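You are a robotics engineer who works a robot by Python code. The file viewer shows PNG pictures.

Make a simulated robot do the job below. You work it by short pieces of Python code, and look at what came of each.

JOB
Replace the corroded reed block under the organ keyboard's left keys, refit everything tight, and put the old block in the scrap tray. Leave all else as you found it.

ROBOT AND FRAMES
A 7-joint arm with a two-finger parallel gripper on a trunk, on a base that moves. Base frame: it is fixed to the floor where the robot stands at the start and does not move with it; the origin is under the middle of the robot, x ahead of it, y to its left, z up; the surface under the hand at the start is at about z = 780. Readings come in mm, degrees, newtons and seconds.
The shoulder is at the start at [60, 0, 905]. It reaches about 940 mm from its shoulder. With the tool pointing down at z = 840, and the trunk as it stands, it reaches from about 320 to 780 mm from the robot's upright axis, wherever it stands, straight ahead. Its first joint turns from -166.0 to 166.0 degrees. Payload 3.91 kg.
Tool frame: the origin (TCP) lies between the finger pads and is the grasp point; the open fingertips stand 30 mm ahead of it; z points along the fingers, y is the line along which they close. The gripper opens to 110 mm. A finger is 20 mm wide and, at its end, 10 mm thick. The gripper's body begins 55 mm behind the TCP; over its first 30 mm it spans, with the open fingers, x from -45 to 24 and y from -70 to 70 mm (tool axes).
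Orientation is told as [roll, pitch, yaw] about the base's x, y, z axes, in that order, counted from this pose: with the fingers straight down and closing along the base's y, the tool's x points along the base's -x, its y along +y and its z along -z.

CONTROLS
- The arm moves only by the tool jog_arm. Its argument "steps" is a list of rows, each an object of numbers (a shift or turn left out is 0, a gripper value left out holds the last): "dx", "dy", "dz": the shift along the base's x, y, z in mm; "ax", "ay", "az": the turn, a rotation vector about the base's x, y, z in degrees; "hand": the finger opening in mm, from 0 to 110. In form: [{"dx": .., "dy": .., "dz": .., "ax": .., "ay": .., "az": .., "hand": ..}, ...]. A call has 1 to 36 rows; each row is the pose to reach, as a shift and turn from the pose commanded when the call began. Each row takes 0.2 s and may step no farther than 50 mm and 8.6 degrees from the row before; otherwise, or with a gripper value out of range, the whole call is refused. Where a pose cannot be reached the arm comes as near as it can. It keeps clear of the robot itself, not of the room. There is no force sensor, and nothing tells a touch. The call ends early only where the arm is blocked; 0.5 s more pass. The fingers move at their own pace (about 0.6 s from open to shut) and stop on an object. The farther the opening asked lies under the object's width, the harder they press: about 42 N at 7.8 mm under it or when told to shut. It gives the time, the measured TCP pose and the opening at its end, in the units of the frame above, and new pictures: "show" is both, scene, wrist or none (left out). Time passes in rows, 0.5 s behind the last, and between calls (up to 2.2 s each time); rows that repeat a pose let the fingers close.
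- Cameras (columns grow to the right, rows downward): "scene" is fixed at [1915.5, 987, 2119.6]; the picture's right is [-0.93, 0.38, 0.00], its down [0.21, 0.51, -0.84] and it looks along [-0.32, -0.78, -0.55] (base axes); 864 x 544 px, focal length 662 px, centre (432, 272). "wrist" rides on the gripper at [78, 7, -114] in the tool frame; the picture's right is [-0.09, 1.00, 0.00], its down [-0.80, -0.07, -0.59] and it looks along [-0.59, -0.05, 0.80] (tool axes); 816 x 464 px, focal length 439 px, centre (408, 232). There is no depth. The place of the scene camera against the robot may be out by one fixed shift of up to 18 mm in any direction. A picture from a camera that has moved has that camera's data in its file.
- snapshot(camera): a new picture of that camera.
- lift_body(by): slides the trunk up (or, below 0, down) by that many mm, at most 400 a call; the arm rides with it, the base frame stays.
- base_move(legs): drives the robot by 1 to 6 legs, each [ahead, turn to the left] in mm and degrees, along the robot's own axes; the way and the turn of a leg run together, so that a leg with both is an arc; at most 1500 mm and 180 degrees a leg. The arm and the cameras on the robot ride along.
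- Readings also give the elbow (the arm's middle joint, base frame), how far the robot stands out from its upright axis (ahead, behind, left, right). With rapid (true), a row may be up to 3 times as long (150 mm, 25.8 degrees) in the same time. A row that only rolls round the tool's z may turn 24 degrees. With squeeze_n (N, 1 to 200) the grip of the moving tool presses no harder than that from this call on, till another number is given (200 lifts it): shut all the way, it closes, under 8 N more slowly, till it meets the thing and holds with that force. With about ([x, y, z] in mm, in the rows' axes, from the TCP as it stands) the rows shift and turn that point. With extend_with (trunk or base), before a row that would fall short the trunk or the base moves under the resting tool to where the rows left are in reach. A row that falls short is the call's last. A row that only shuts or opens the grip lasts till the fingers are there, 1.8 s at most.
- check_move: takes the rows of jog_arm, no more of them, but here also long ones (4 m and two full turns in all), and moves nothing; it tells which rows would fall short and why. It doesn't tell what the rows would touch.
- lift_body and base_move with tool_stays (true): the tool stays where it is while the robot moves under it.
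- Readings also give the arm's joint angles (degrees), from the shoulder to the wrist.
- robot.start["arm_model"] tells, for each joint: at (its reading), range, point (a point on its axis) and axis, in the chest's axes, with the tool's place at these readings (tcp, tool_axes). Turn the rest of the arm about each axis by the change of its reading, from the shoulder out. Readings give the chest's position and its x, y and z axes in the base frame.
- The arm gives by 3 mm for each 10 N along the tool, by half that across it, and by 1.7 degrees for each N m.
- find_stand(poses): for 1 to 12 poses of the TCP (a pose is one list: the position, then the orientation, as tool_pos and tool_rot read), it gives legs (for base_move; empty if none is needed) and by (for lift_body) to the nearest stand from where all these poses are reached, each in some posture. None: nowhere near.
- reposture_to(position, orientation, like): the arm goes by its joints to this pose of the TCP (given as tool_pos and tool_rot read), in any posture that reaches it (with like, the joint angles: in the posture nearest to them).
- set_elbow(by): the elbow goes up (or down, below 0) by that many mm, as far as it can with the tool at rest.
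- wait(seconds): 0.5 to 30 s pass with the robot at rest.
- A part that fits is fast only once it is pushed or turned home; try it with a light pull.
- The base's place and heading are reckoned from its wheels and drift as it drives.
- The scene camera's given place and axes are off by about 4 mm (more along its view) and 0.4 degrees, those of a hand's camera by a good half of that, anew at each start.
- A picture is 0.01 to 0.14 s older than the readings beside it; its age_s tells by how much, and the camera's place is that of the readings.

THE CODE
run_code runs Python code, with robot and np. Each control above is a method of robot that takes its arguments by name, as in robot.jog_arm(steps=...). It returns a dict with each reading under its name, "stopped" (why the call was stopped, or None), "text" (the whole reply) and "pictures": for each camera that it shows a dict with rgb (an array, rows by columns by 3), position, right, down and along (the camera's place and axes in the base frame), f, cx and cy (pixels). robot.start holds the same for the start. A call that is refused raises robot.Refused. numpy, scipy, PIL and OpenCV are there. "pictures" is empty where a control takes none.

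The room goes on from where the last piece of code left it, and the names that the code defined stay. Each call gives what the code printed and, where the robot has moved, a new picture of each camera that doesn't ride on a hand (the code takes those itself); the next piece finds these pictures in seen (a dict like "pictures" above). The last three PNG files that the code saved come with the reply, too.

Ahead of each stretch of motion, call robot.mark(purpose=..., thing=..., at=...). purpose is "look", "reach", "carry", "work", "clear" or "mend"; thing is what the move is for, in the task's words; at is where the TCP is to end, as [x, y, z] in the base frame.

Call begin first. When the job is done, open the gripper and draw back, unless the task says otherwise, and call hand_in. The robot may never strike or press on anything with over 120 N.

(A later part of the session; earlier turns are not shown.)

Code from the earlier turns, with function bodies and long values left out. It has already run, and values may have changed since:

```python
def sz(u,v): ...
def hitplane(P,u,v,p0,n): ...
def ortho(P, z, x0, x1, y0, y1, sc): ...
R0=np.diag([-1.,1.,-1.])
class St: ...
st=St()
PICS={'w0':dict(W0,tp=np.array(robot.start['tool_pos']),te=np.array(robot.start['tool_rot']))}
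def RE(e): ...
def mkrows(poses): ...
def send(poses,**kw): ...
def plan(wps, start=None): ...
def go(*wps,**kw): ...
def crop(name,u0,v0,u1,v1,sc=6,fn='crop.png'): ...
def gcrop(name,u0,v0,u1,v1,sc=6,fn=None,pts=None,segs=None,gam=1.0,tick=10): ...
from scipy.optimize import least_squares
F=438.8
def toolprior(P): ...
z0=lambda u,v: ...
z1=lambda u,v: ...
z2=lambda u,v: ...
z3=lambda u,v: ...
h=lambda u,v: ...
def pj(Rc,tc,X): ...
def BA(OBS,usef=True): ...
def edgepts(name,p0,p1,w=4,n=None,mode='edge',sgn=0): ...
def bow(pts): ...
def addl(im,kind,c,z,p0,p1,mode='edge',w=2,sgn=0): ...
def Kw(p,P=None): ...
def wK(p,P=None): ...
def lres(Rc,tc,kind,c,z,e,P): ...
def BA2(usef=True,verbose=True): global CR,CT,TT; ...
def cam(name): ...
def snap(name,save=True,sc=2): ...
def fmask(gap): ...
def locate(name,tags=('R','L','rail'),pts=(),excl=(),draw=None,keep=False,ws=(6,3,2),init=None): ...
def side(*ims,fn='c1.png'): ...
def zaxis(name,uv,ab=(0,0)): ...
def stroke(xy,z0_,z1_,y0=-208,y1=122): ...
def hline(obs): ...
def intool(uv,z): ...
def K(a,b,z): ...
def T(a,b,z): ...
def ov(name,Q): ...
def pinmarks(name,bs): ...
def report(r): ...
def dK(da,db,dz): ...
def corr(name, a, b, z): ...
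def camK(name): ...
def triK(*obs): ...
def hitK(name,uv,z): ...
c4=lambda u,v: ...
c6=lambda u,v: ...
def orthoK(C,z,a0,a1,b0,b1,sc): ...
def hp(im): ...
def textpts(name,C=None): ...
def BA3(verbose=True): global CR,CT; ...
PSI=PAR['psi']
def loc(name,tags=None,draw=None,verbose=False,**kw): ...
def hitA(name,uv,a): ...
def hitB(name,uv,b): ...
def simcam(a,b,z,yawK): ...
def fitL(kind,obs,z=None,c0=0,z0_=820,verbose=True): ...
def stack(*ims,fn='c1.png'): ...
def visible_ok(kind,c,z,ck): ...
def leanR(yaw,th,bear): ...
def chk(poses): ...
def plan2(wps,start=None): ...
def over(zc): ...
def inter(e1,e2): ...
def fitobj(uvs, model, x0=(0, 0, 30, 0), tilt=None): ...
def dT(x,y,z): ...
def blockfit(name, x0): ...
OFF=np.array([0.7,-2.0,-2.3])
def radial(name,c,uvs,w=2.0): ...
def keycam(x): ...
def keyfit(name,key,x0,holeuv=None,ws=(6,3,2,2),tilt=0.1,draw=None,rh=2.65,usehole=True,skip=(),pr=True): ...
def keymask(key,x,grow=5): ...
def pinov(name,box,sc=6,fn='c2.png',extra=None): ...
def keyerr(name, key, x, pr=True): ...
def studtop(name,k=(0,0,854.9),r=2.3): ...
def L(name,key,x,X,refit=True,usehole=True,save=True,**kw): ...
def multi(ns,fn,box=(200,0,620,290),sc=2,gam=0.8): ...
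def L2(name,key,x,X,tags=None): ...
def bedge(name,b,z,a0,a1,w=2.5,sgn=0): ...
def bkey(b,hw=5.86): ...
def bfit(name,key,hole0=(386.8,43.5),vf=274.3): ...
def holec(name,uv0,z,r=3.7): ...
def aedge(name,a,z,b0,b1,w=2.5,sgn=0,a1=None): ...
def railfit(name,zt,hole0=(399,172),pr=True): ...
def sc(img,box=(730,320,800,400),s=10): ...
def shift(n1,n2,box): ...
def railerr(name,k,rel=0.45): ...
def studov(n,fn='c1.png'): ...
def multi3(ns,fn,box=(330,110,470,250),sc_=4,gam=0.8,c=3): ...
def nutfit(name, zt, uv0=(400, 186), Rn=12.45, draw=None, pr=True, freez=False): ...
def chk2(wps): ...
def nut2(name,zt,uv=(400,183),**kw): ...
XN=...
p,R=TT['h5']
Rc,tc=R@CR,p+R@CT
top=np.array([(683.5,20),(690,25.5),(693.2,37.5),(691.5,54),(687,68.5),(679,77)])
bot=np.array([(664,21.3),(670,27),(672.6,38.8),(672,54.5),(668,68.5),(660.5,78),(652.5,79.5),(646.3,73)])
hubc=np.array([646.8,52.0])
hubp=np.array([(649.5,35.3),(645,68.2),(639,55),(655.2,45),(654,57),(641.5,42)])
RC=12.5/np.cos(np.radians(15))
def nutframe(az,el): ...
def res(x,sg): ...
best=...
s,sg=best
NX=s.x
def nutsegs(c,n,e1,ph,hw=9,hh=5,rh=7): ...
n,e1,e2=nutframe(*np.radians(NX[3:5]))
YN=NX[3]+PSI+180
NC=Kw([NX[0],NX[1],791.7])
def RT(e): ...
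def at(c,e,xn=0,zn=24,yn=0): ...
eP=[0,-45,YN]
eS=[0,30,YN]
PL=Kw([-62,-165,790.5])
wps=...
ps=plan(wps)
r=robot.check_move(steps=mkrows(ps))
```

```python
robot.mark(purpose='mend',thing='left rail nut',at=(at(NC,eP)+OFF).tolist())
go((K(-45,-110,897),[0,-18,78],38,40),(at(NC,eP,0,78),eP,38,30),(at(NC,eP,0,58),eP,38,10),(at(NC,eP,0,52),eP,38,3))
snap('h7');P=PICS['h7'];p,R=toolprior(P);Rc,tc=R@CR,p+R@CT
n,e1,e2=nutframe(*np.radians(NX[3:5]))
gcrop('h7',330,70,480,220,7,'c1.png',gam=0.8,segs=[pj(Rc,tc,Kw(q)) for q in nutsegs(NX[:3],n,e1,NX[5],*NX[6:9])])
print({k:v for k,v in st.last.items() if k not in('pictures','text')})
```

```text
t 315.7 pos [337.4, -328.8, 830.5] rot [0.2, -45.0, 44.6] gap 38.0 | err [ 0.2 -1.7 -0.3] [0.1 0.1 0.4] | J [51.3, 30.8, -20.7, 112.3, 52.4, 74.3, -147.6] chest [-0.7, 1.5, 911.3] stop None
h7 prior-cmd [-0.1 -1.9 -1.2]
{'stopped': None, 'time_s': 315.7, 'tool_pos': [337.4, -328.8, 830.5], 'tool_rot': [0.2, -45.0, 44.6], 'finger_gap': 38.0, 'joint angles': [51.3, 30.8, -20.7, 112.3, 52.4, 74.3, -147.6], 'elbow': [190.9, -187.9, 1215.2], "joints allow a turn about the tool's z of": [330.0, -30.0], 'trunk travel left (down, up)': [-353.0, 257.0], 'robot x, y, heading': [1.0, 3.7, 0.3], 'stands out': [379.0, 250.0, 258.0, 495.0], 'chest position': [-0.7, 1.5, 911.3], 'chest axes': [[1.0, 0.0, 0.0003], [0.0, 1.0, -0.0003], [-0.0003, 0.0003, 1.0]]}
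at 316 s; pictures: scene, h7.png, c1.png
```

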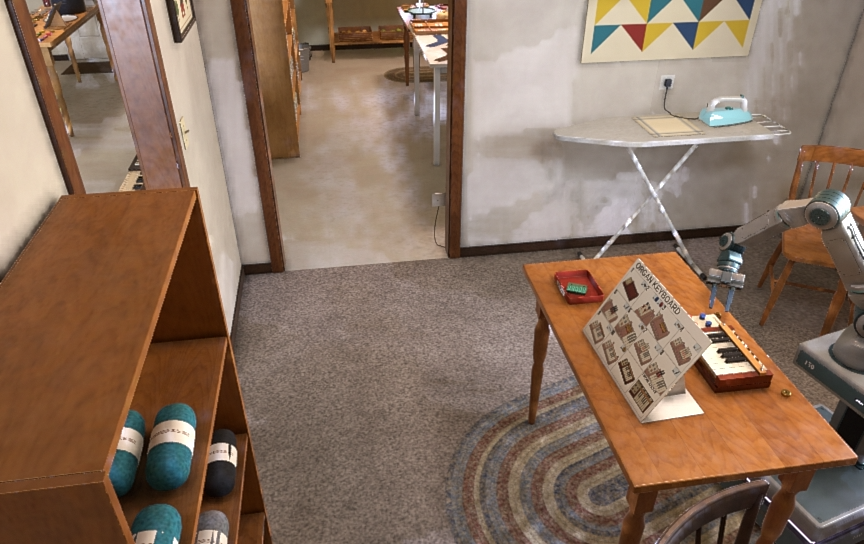

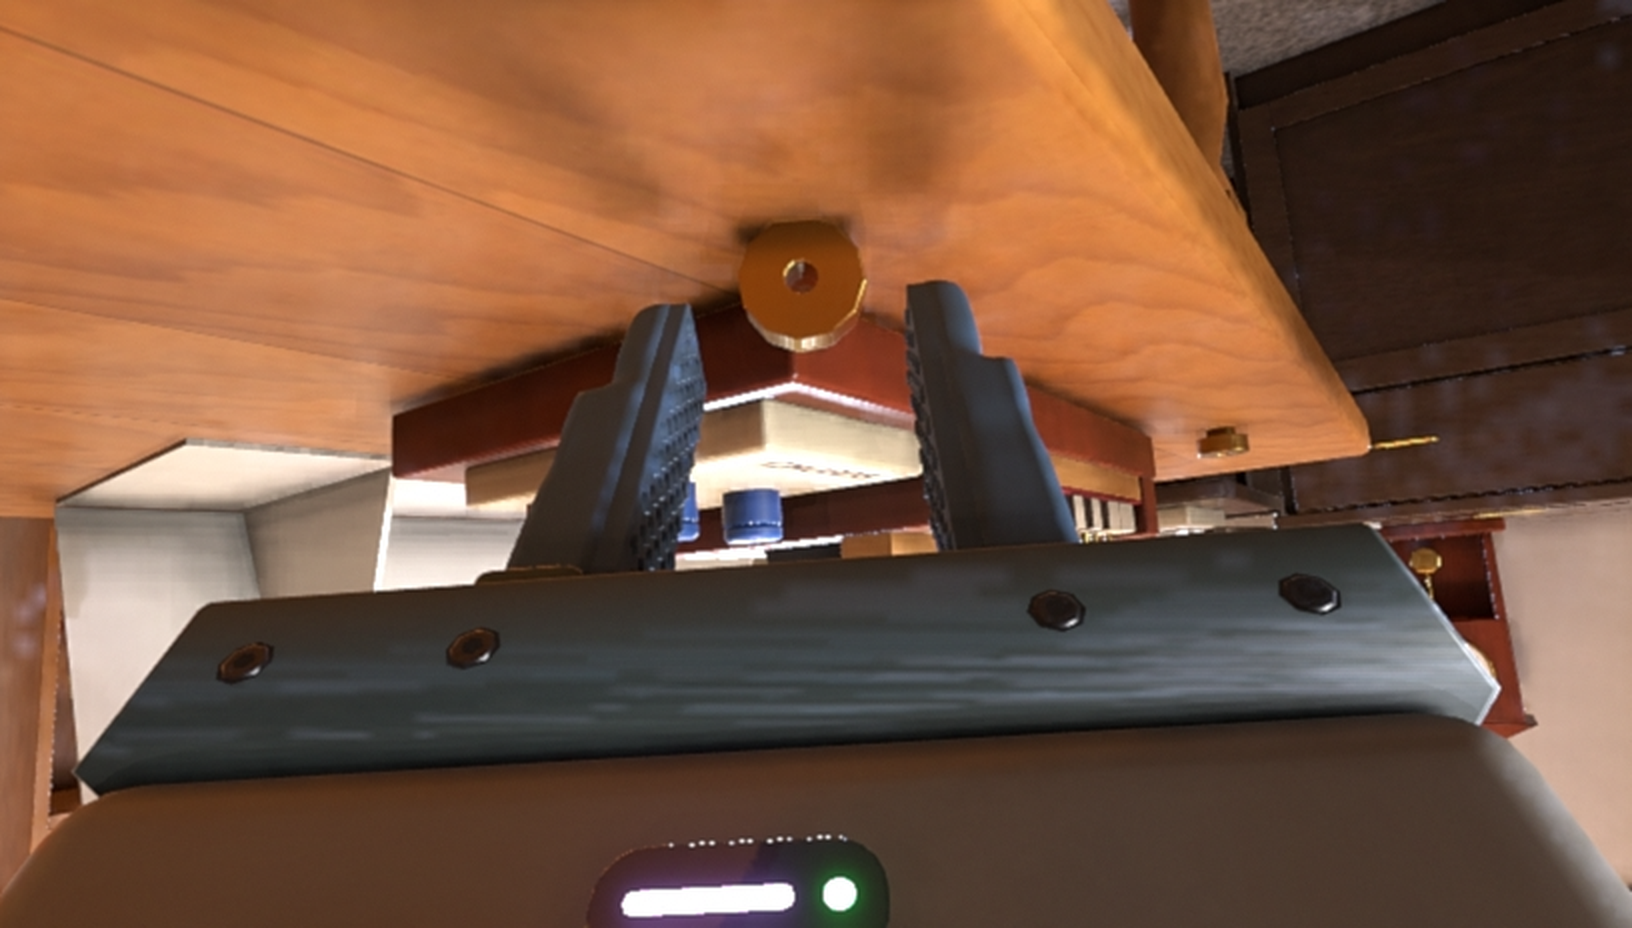

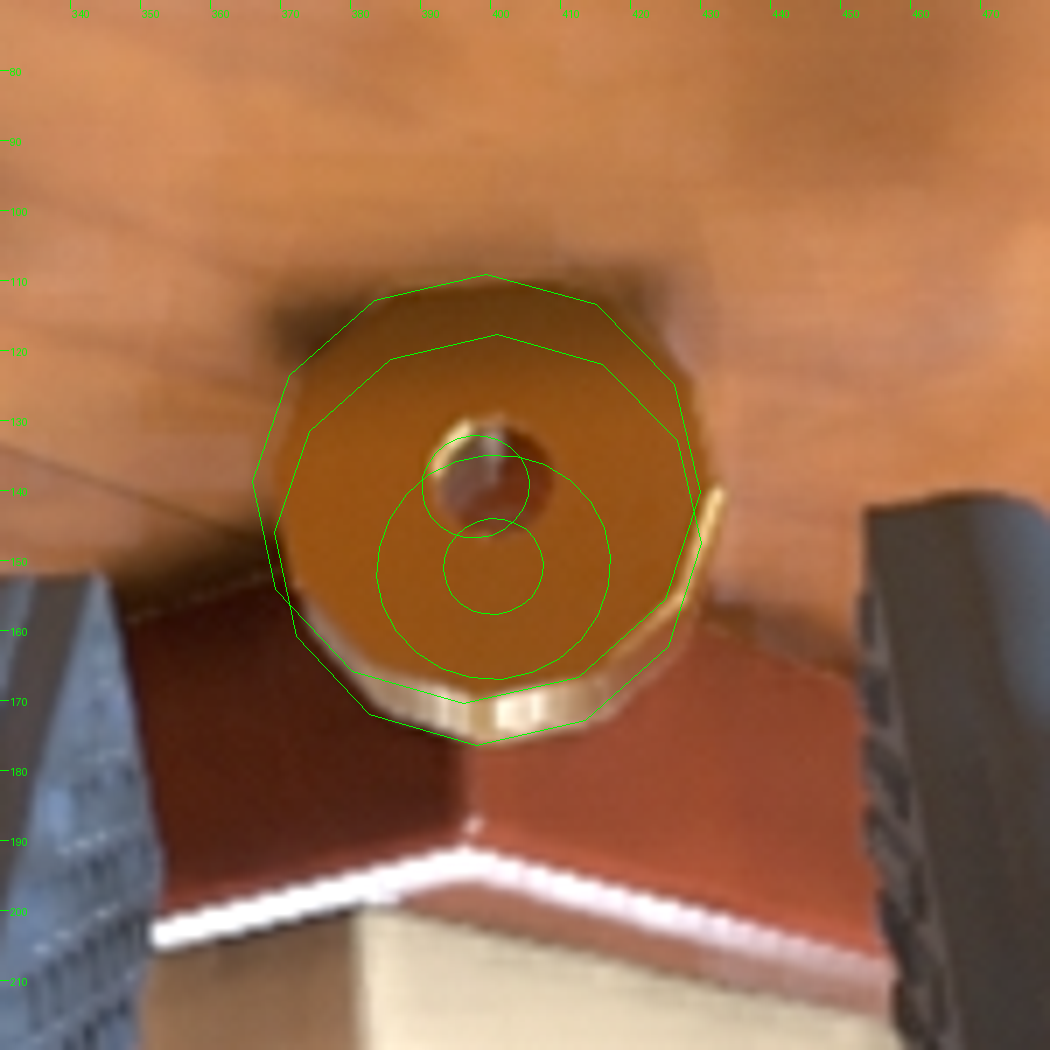

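```python
def nutside(name,guess_tool,uv):
    # wheel centre in the tool frame, from the top face's hole centre at the guessed range
    p,R=toolprior(PICS[name]);nt=R.T@np.array([np.cos(np.radians(YN+180)),np.sin(np.radians(YN+180)),0])
    top=guess_tool+4.3*nt;d=CR@np.array([(uv[0]-408)/F,(uv[1]-232)/F,1]);d/=np.linalg.norm(d)
    return CT+d*np.linalg.norm(top-CT)-4.3*nt
g=R.T@(NC-p);c=nutside('h7',g,(400.2,138));print(g.round(2),c.round(2))
go((st.p+RT(st.e)@(c-[-0.3,0,24.3]),None,36,5))
snap('h8');P=PICS['h8'];p,R=toolprior(P);Rc,tc=R@CR,p+R@CT;g=R.T@(NC-p);print(g.round(2))
gcrop('h8',330,110,480,260,7,'c1.png',gam=0.8,segs=[pj(Rc,tc,Kw(q)) for q in nutsegs(NX[:3],n,e1,NX[5],*NX[6:9])])
```

```text
[ 0.41 -1.02 53.14] [ 0.73 -0.06 53.35]
t 317.2 pos [352.2, -317.0, 808.5] rot [0.1, -45.1, 44.1] gap 35.4 | err [ 0.8 -3.7 -1. ] [ 0.1 -0.  -0.2] | J [50.1, 32.2, -19.2, 114.3, 55.0, 70.8, -148.9] chest [-0.8, 1.5, 911.4] stop None
h8 prior-cmd [ 0.9 -2.9 -0.8]
[-0.31  0.86 24.4 ]
at 317 s; pictures: scene, h8.png, c1.png
```

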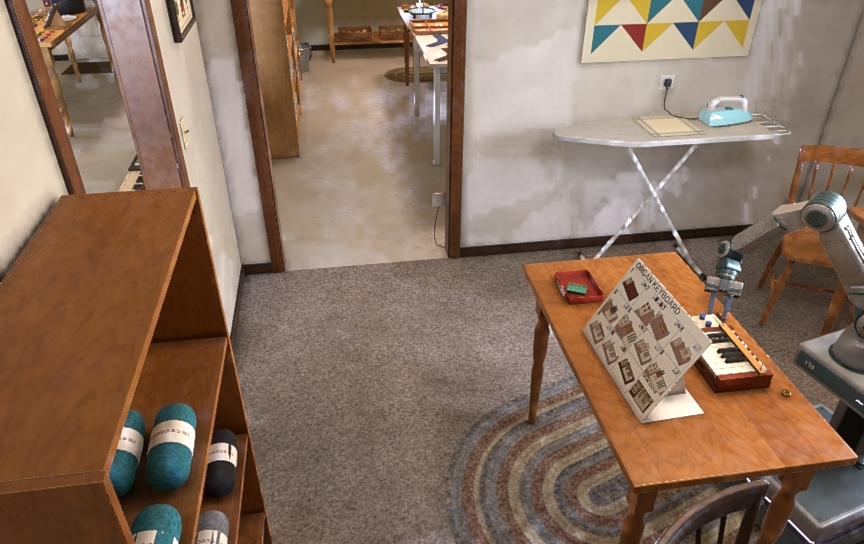

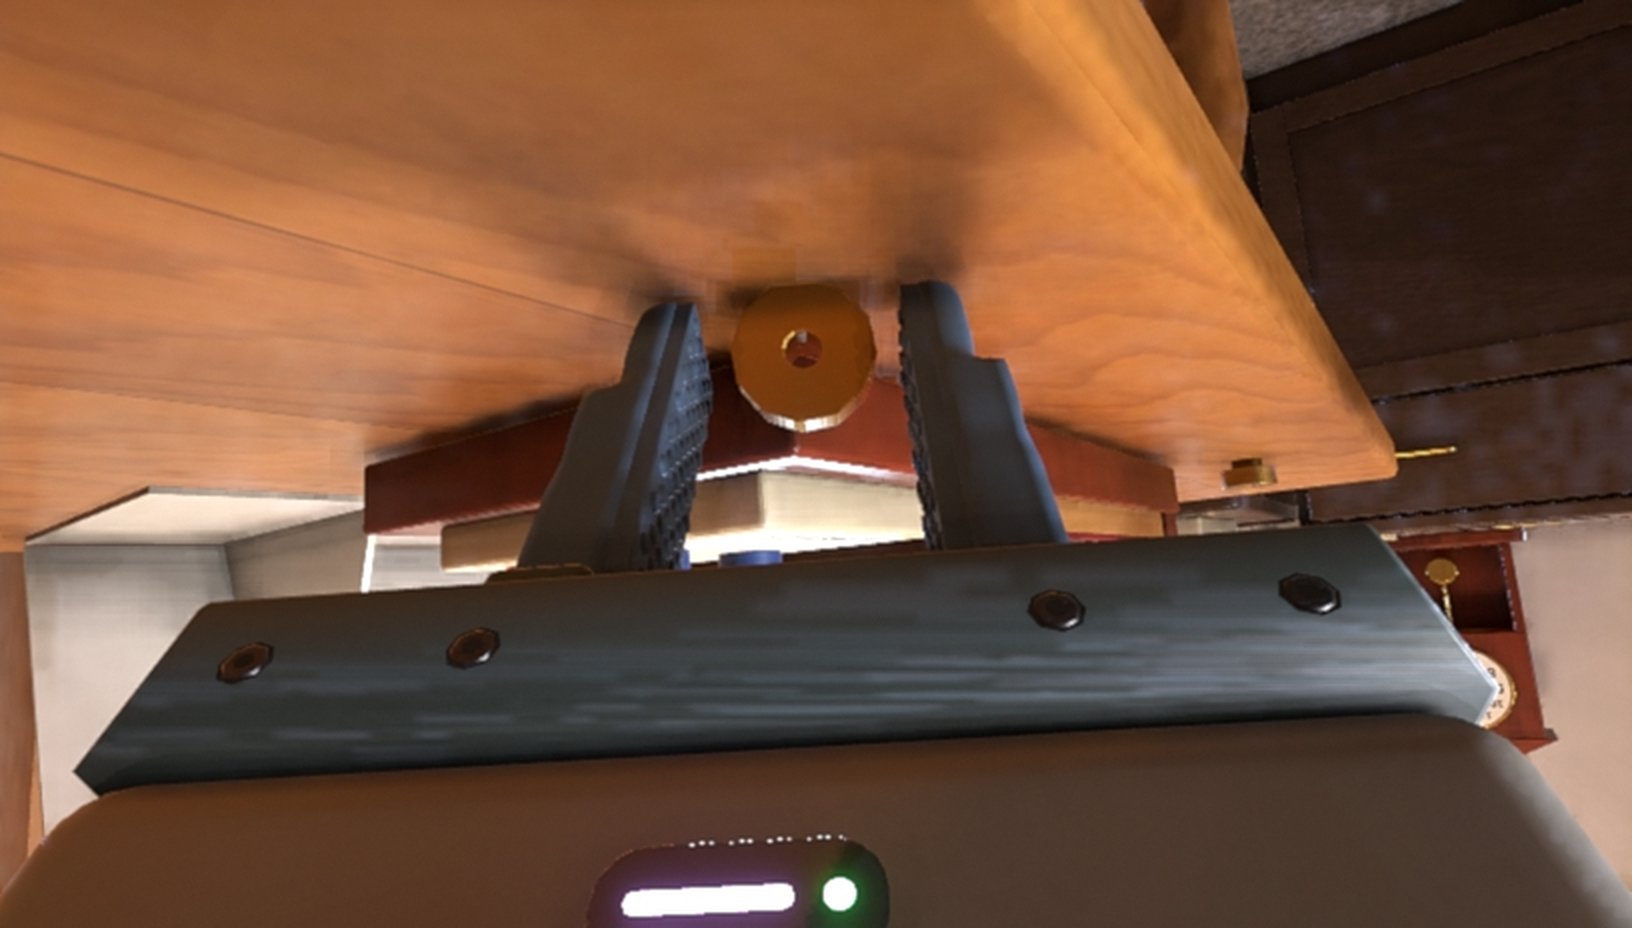

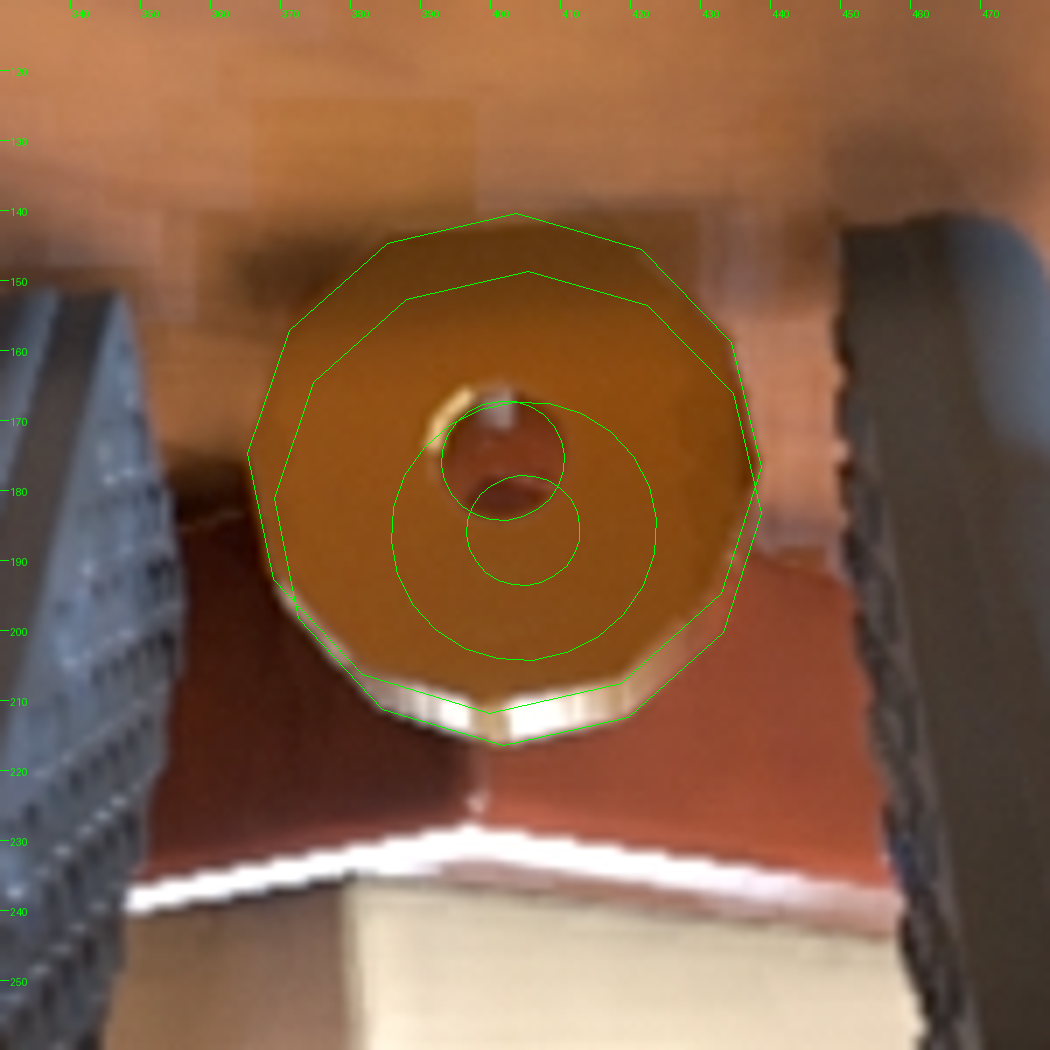

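```python
go((st.p+dT(0,0.4,0),None,0),squeeze_n=18)
snap('h9',save=False)
go((st.p+[0,0,5],None,0,2.5))
snap('h10')
side(gcrop('h8',345,125,465,235,5),gcrop('h9',345,125,465,235,5),gcrop('h10',345,125,465,235,5),fn='c1.png')
print(shift('h9','h10',(380,155,422,195)))
```

```text
t 318.2 pos [351.5, -314.6, 808.3] rot [-0.2, -45.0, 44.4] gap 23.4 | err [ 0.3 -1.6 -1.2] [-0.1 -0.1 -0.1] | J [50.2, 32.0, -19.1, 114.6, 55.2, 70.6, -149.3] chest [-0.8, 1.5, 911.3] stop None
h9 prior-cmd [ 1.1 -2.4 -1.7]
t 319.0 pos [352.2, -314.7, 812.9] rot [-0.2, -45.1, 44.3] gap 23.4 | err [ 1.  -1.7 -1.6] [-0.  -0.2 -0.2] | J [50.1, 31.4, -19.2, 114.6, 54.9, 70.8, -148.7] chest [-0.7, 1.5, 911.3] stop None
h10 prior-cmd [ 0.4 -1.4 -1.3]
[0.01 0.04]
at 319 s; pictures: scene, h10.png, c1.png
```

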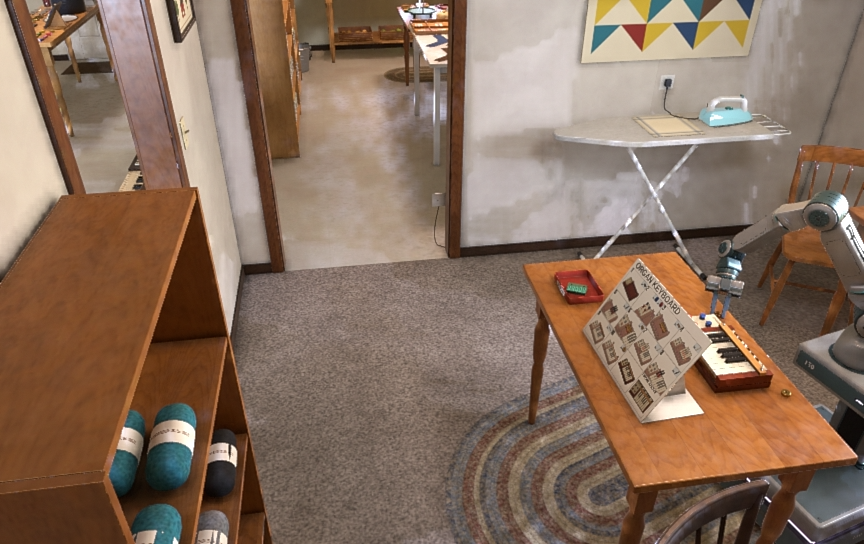

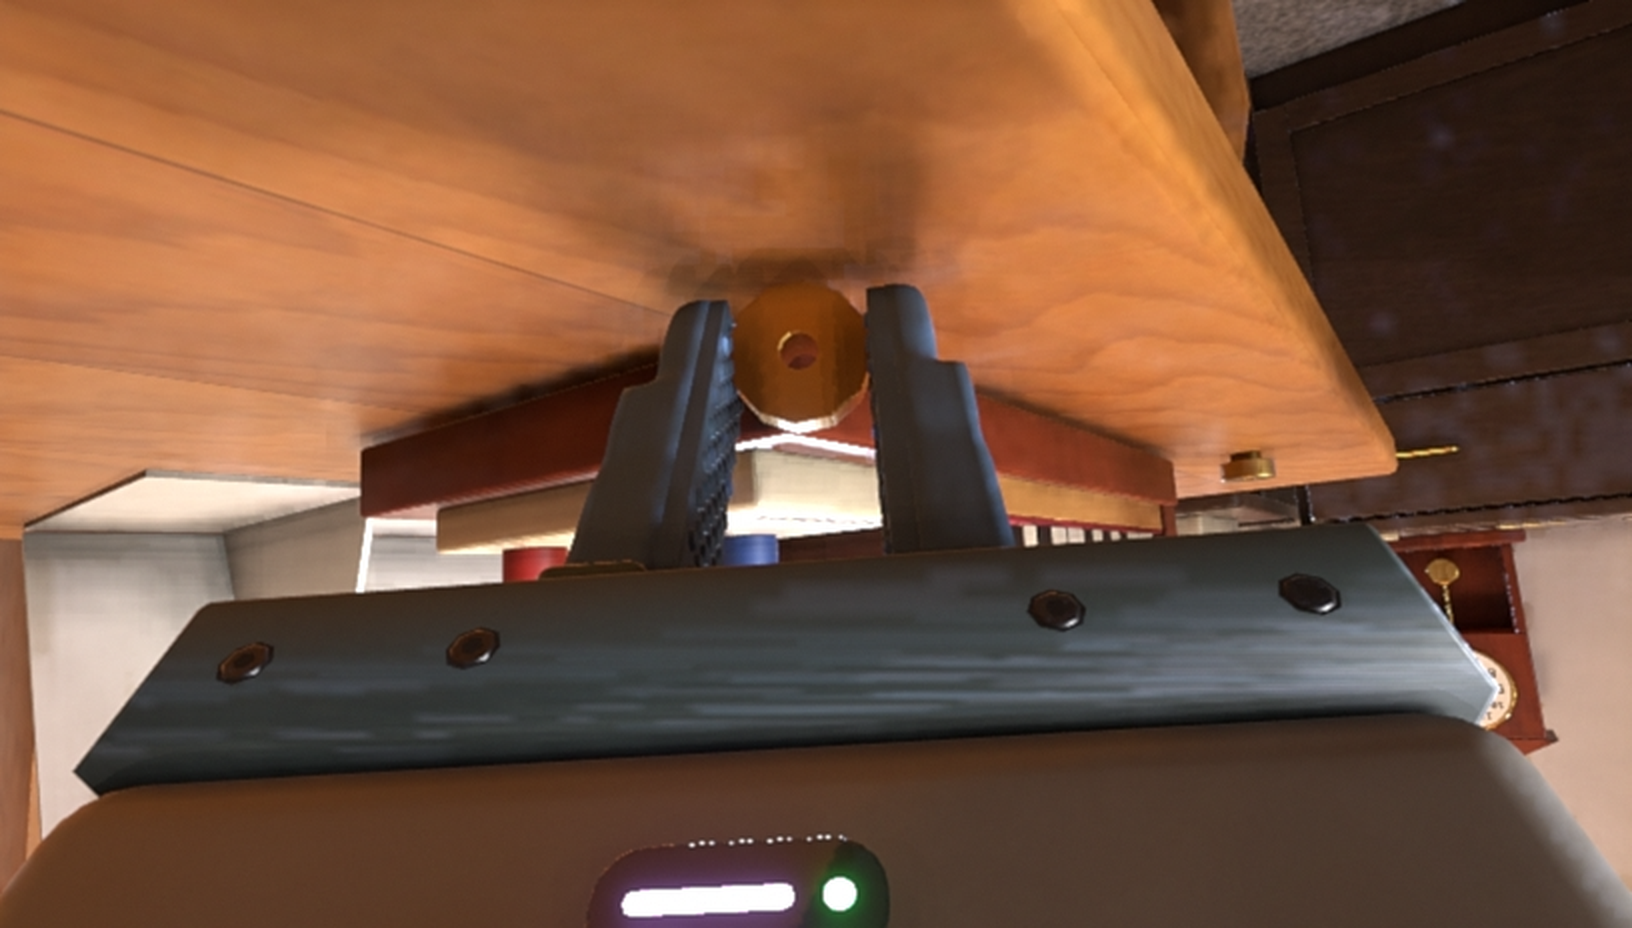

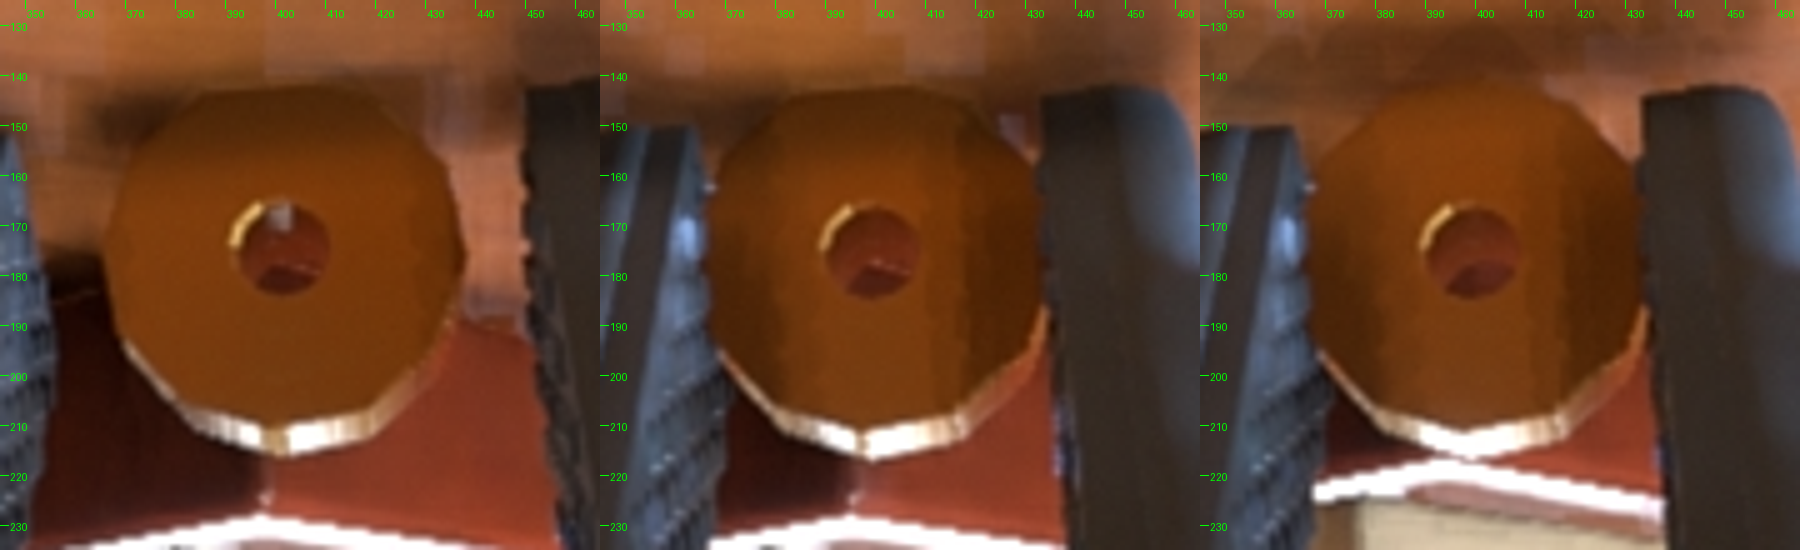

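```python
robot.mark(purpose='mend',thing='left rail nut',at=(at(PL,eS,0,24.4)+OFF).tolist())
c0=np.array([NC[0],NC[1],801.]);c1=np.array([PL[0],PL[1],800.])
ps=[]
N=11
for i in range(1,N+1):
    f=i/N;s_=np.sin(f*np.pi/2);e=np.array([0,-45+75*f,YN]);ps.append((at(c0+(c1-c0)*s_,e,0,24.4),e,0))
ps+=plan([(at([PL[0],PL[1],794.5],eS,0,24.4),None,0,2)],start=ps[-1])
send(ps)
snap('h11');p,R=toolprior(PICS['h11']);print('nut centre',wK(p+R@[0,0,24.4]).round(1),shift('h10','h11',(380,155,422,195)))
```

```text
t 322.3 pos [353.3, -341.2, 816.4] rot [-0.1, 30.1, 44.4] gap 23.4 | err [ 1.  -0.6 -1.5] [-0.1  0.   0.1] | J [-3.4, 36.5, -51.3, 113.8, -3.6, 43.3, -84.1] chest [0.5, -0.0, 911.5] stop None
h11 prior-cmd [ 1.5 -0.9 -1.6]
nut centre [ -61.5 -163.8  795.2] [-0.08 -0.41]
at 322 s; pictures: scene, h11.png
```

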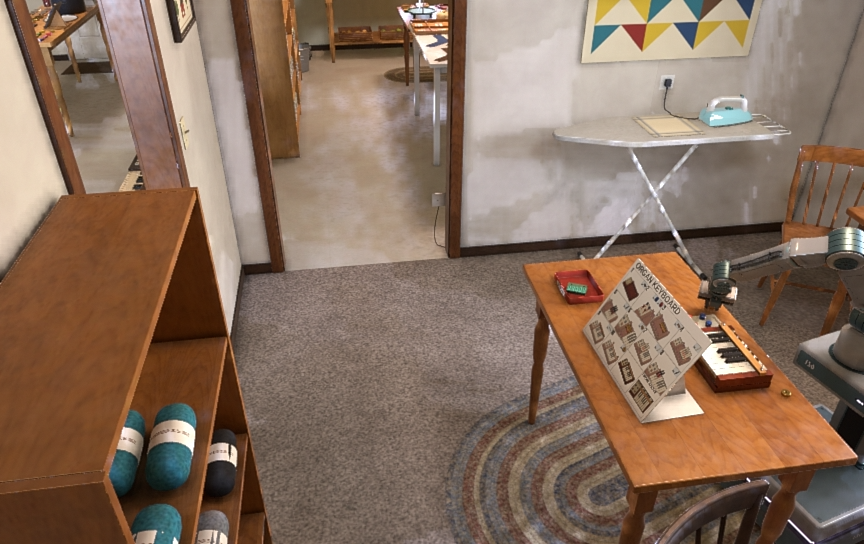

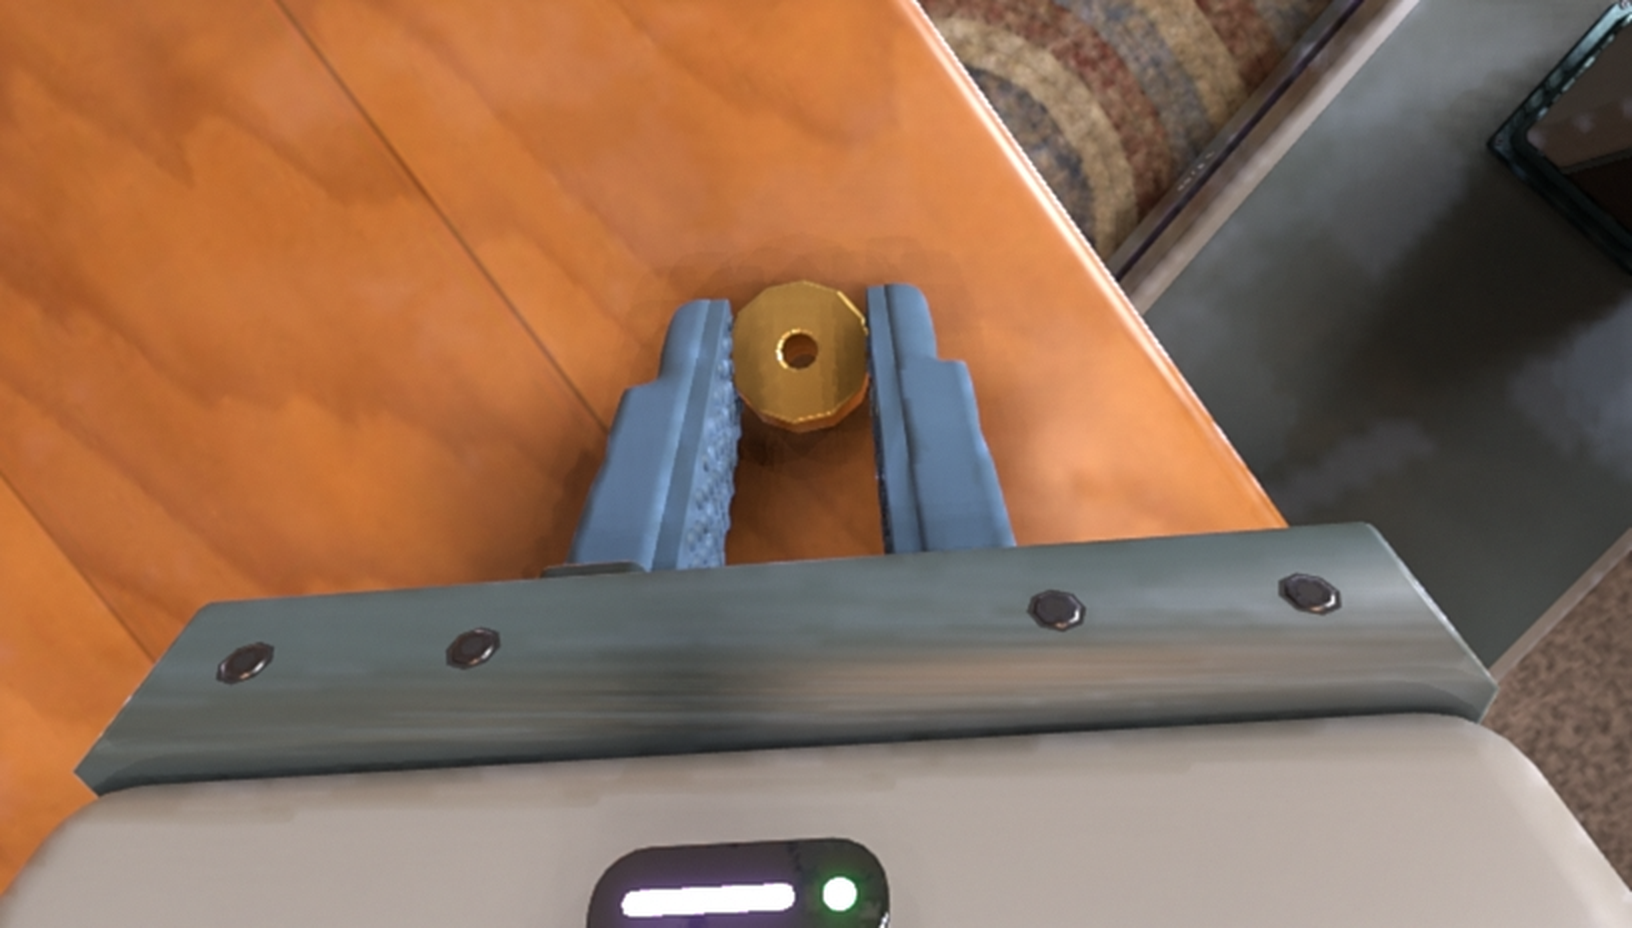

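```python
go((st.p+[0,0,-4.9],None,0,2.5))
snap('h12',save=False);p,R=toolprior(PICS['h12']);cN=p+R@[0,0,24.4];print('nut centre',wK(cN).round(1))
if cN[2]<791.6:
    go((None,None,36),(None,None,36))
    snap('h13',save=False)
    off=toolprior(PICS['h13'])[0]-st.p
    cT=cN+2.6*np.array([np.cos(np.radians(YN)),np.sin(np.radians(YN)),0]);ps=[]
    for f,z in((.25,793),(.5,794),(.75,794),(1,793.5)):
        e=np.array([0,30*(1-f),YN]);c_=cN+(cT-cN)*f;c_[2]=z;ps.append((c_-RT(e)@[0,0,24.4]-off,e,36))
    ps+=plan([(ps[-1][0]+[0,0,-3],None,36,1.5)],start=ps[-1])
    send(ps)
    snap('h14');zt1=toolprior(PICS['h14'])[0][2]-792.4;print(zt1)
    side(gcrop('h13',340,120,460,240,5),nut2('h14',zt1,draw=1),fn='c1.png')
```

```text
t 322.9 pos [354.1, -341.5, 810.8] rot [-0.1, 30.0, 44.4] gap 23.4 | err [ 1.8 -0.9 -2.2] [-0.1 -0.1  0.1] | J [-3.2, 36.9, -51.0, 113.9, -3.4, 42.8, -84.0] chest [0.5, 0.1, 911.5] stop None
h12 prior-cmd [ 1.7 -0.8 -1.3]
nut centre [ -61.3 -163.6  790.6]
t 323.7 pos [354.5, -342.7, 811.4] rot [-0.1, 30.1, 44.4] gap 35.7 | err [ 2.2 -2.1 -1.6] [-0.1  0.   0.1] | J [-3.2, 36.9, -51.0, 113.8, -3.4, 42.9, -83.9] chest [0.5, 0.1, 911.5] stop None
h13 prior-cmd [ 1.8 -1.8 -1.9]
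t 325.2 pos [347.4, -346.6, 814.6] rot [0.0, 0.0, 44.6] gap 35.7 | err [ 2.1 -0.3 -2.2] [0.  0.  0.2] | J [24.2, 26.0, -32.2, 113.5, 19.2, 45.6, -111.9] chest [0.6, -0.0, 911.5] stop None
h14 prior-cmd [ 1.7 -1.  -2.1]
22.303249444377798
h14 hole [-0.45 -0.1 ] rim [-0.36 -0.13] apothem 12.66 flats in tool -8.3 flats at yaw 22.9 mod 30; mad 0.08 gap 35.7
at 325 s; pictures: scene, h14.png, c1.png
```

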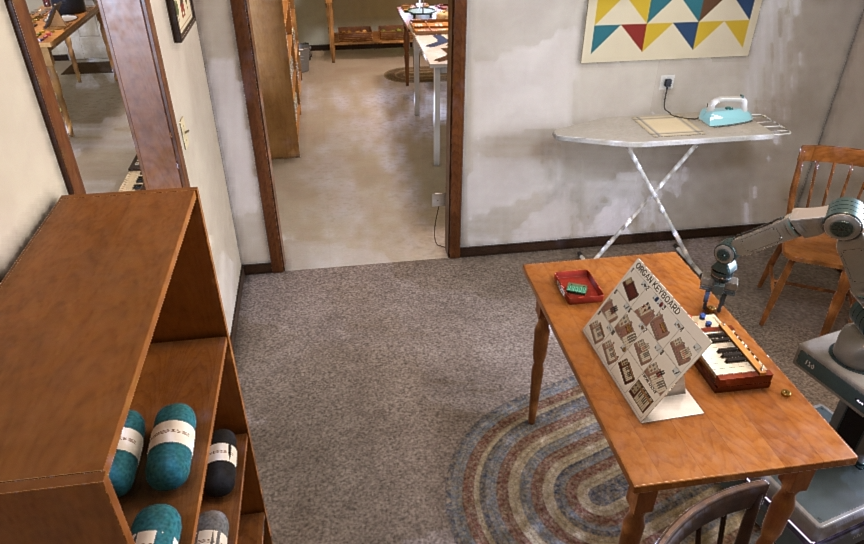

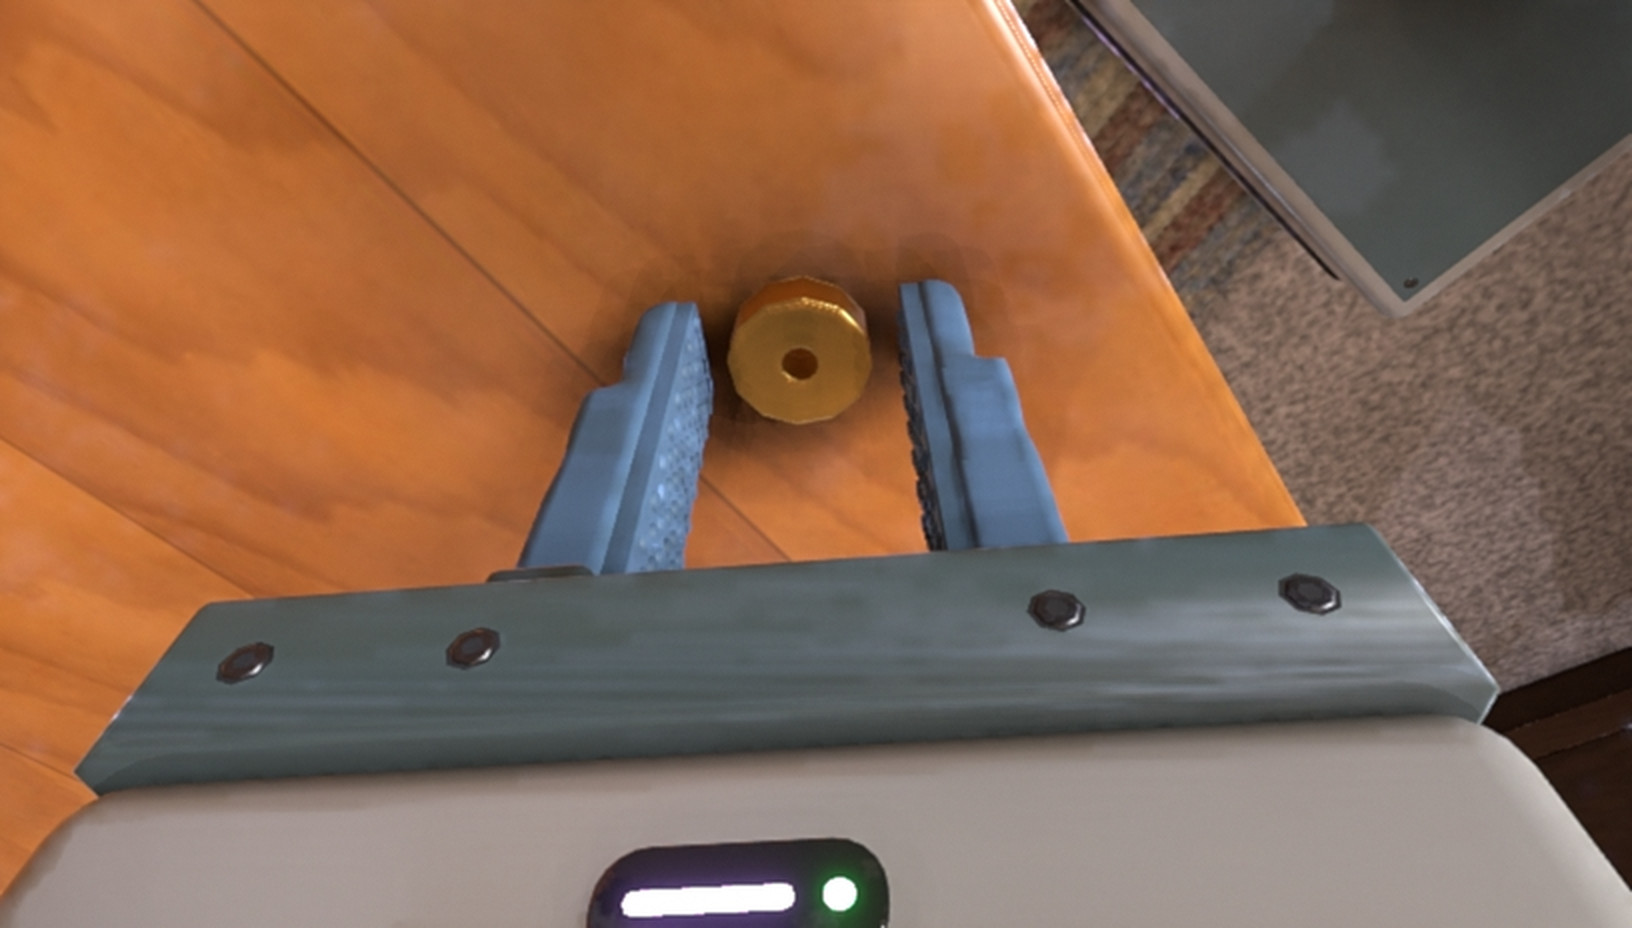

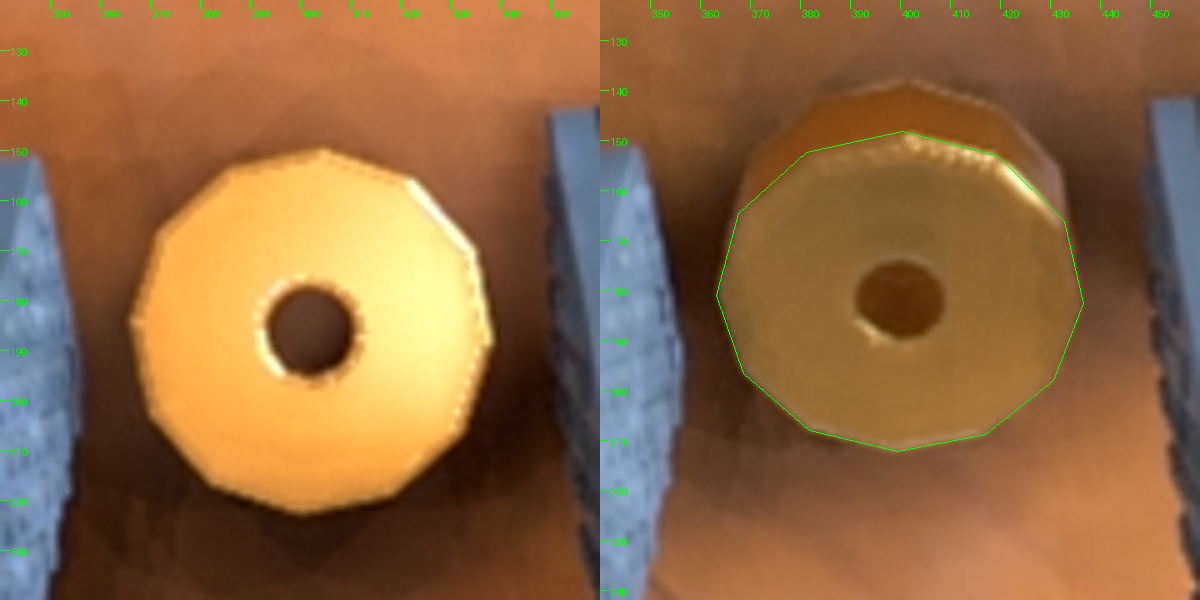

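```python
go((st.p+dT(0,0,2.6),None,34,1.3))
snap('h15',save=False);z15=toolprior(PICS['h15'])[0][2]-792.4;print(z15);k,ph,ap=nut2('h15',z15)
if abs(k[0])<1.3 and abs(k[1])<1.5:
    go((None,None,0),squeeze_n=18)
    snap('h16',save=False);z16=toolprior(PICS['h16'])[0][2]-792.4;print(z16);nut2('h16',(z15+z16)/2)
    go((st.p+[0,0,8],None,0,4))
    snap('h17');kN,ph,ap=nut2('h17',(z15+z16)/2);print(shift('h16','h17',(380,165,422,205)))
```

```text
t 326.0 pos [346.4, -347.0, 813.9] rot [-0.1, 0.0, 44.6] gap 33.8 | err [ 1.1 -0.7 -0.3] [-0.1 -0.1  0.2] | J [24.5, 26.1, -32.1, 113.9, 19.3, 45.1, -112.3] chest [0.5, -0.0, 911.5] stop None
h15 prior-cmd [ 0.7 -1.3 -1.2]
20.660083054490883
h15 hole [-2.05 -1.15] rim [-2.   -1.16] apothem 12.71 flats in tool -6.9 flats at yaw 21.5 mod 30; mad 0.08 gap 33.8
at 326 s; pictures: scene
```

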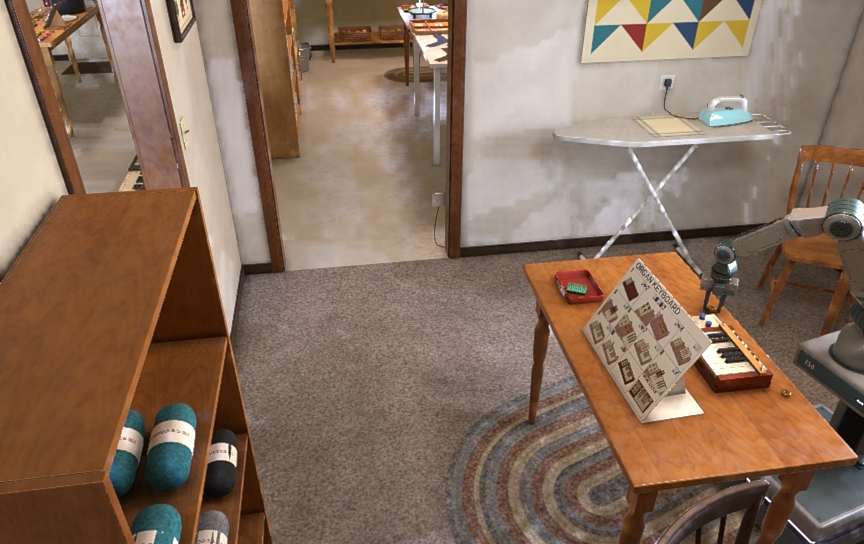

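```python
go((st.p+dT(-1.0,-0.7,0),None,34,1.3))
snap('h15',save=False);z15=toolprior(PICS['h15'])[0][2]-792.4;print(z15);k,ph,ap=nut2('h15',19.7)
if abs(k[0])<1.3 and abs(k[1])<1.5:
    go((None,None,0),squeeze_n=18)
    snap('h16',save=False);z16=toolprior(PICS['h16'])[0][2]-792.4;print(z16);nut2('h16',19.7)
    go((st.p+[0,0,8],None,0,4))
    snap('h17');kN,ph,ap=nut2('h17',19.7);print(shift('h16','h17',(380,165,422,205)))
```

```text
t 326.7 pos [347.5, -348.1, 811.3] rot [-0.1, -0.1, 44.5] gap 33.8 | err [ 0.9 -2.  -2.9] [-0.  -0.1  0.1] | J [24.5, 26.4, -32.0, 113.7, 19.4, 45.1, -112.2] chest [0.5, -0.0, 911.5] stop None
h15 prior-cmd [ 1.5 -2.2 -3.3]
18.594354365881372
h15 hole [-1.34 -0.1 ] rim [-1.27 -0.1 ] apothem 12.73 flats in tool -6.8 flats at yaw 21.3 mod 30; mad 0.07 gap 33.8
at 327 s; pictures: scene
```

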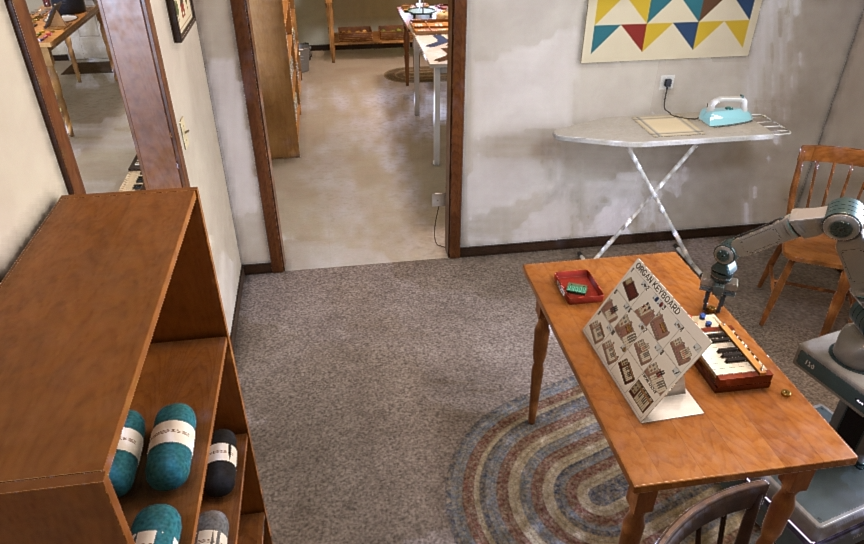

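```python
go((None,None,0),squeeze_n=18)
snap('h16',save=False);z16=toolprior(PICS['h16'])[0][2]-792.4;print(z16);nut2('h16',18.9)
go((st.p+[0,0,8],None,0,4))
snap('h17');kN,ph,ap=nut2('h17',18.9);print(shift('h16','h17',(380,165,422,205)))
side(nut2('h16',18.9,draw=1,pr=False),nut2('h17',18.9,draw=1,pr=False),nut2('h4',20.4,draw=1,pr=False),fn='c1.png')
```

```text
t 328.0 pos [347.8, -348.0, 811.4] rot [-0.3, 0.0, 44.7] gap 23.6 | err [ 1.2 -1.9 -2.8] [-0.2 -0.2  0.3] | J [24.4, 26.3, -31.9, 113.7, 19.4, 45.0, -112.1] chest [0.5, -0.0, 911.5] stop None
h16 prior-cmd [ 1.8 -2.1 -3.1]
18.711065002572468
h16 hole [-0.58  0.08] rim [-0.5   0.21] apothem 12.64 flats in tool -8.3 flats at yaw 23.0 mod 30; mad 0.1 gap 23.6
t 328.9 pos [347.9, -347.7, 819.1] rot [-0.2, -0.1, 44.5] gap 23.6 | err [ 1.3 -1.6 -3.1] [-0.1 -0.2  0.1] | J [24.2, 25.6, -32.3, 113.3, 18.7, 46.0, -111.6] chest [0.5, -0.0, 911.5] stop None
h17 prior-cmd [ 1.1 -2.2 -2.7]
h17 hole [-0.59  0.09] rim [-0.19  0.84] apothem 12.18 flats in tool -9.6 flats at yaw 24.1 mod 30; mad 0.16 gap 23.6
[0.06 0.1 ]
at 329 s; pictures: scene, h17.png, c1.png
```

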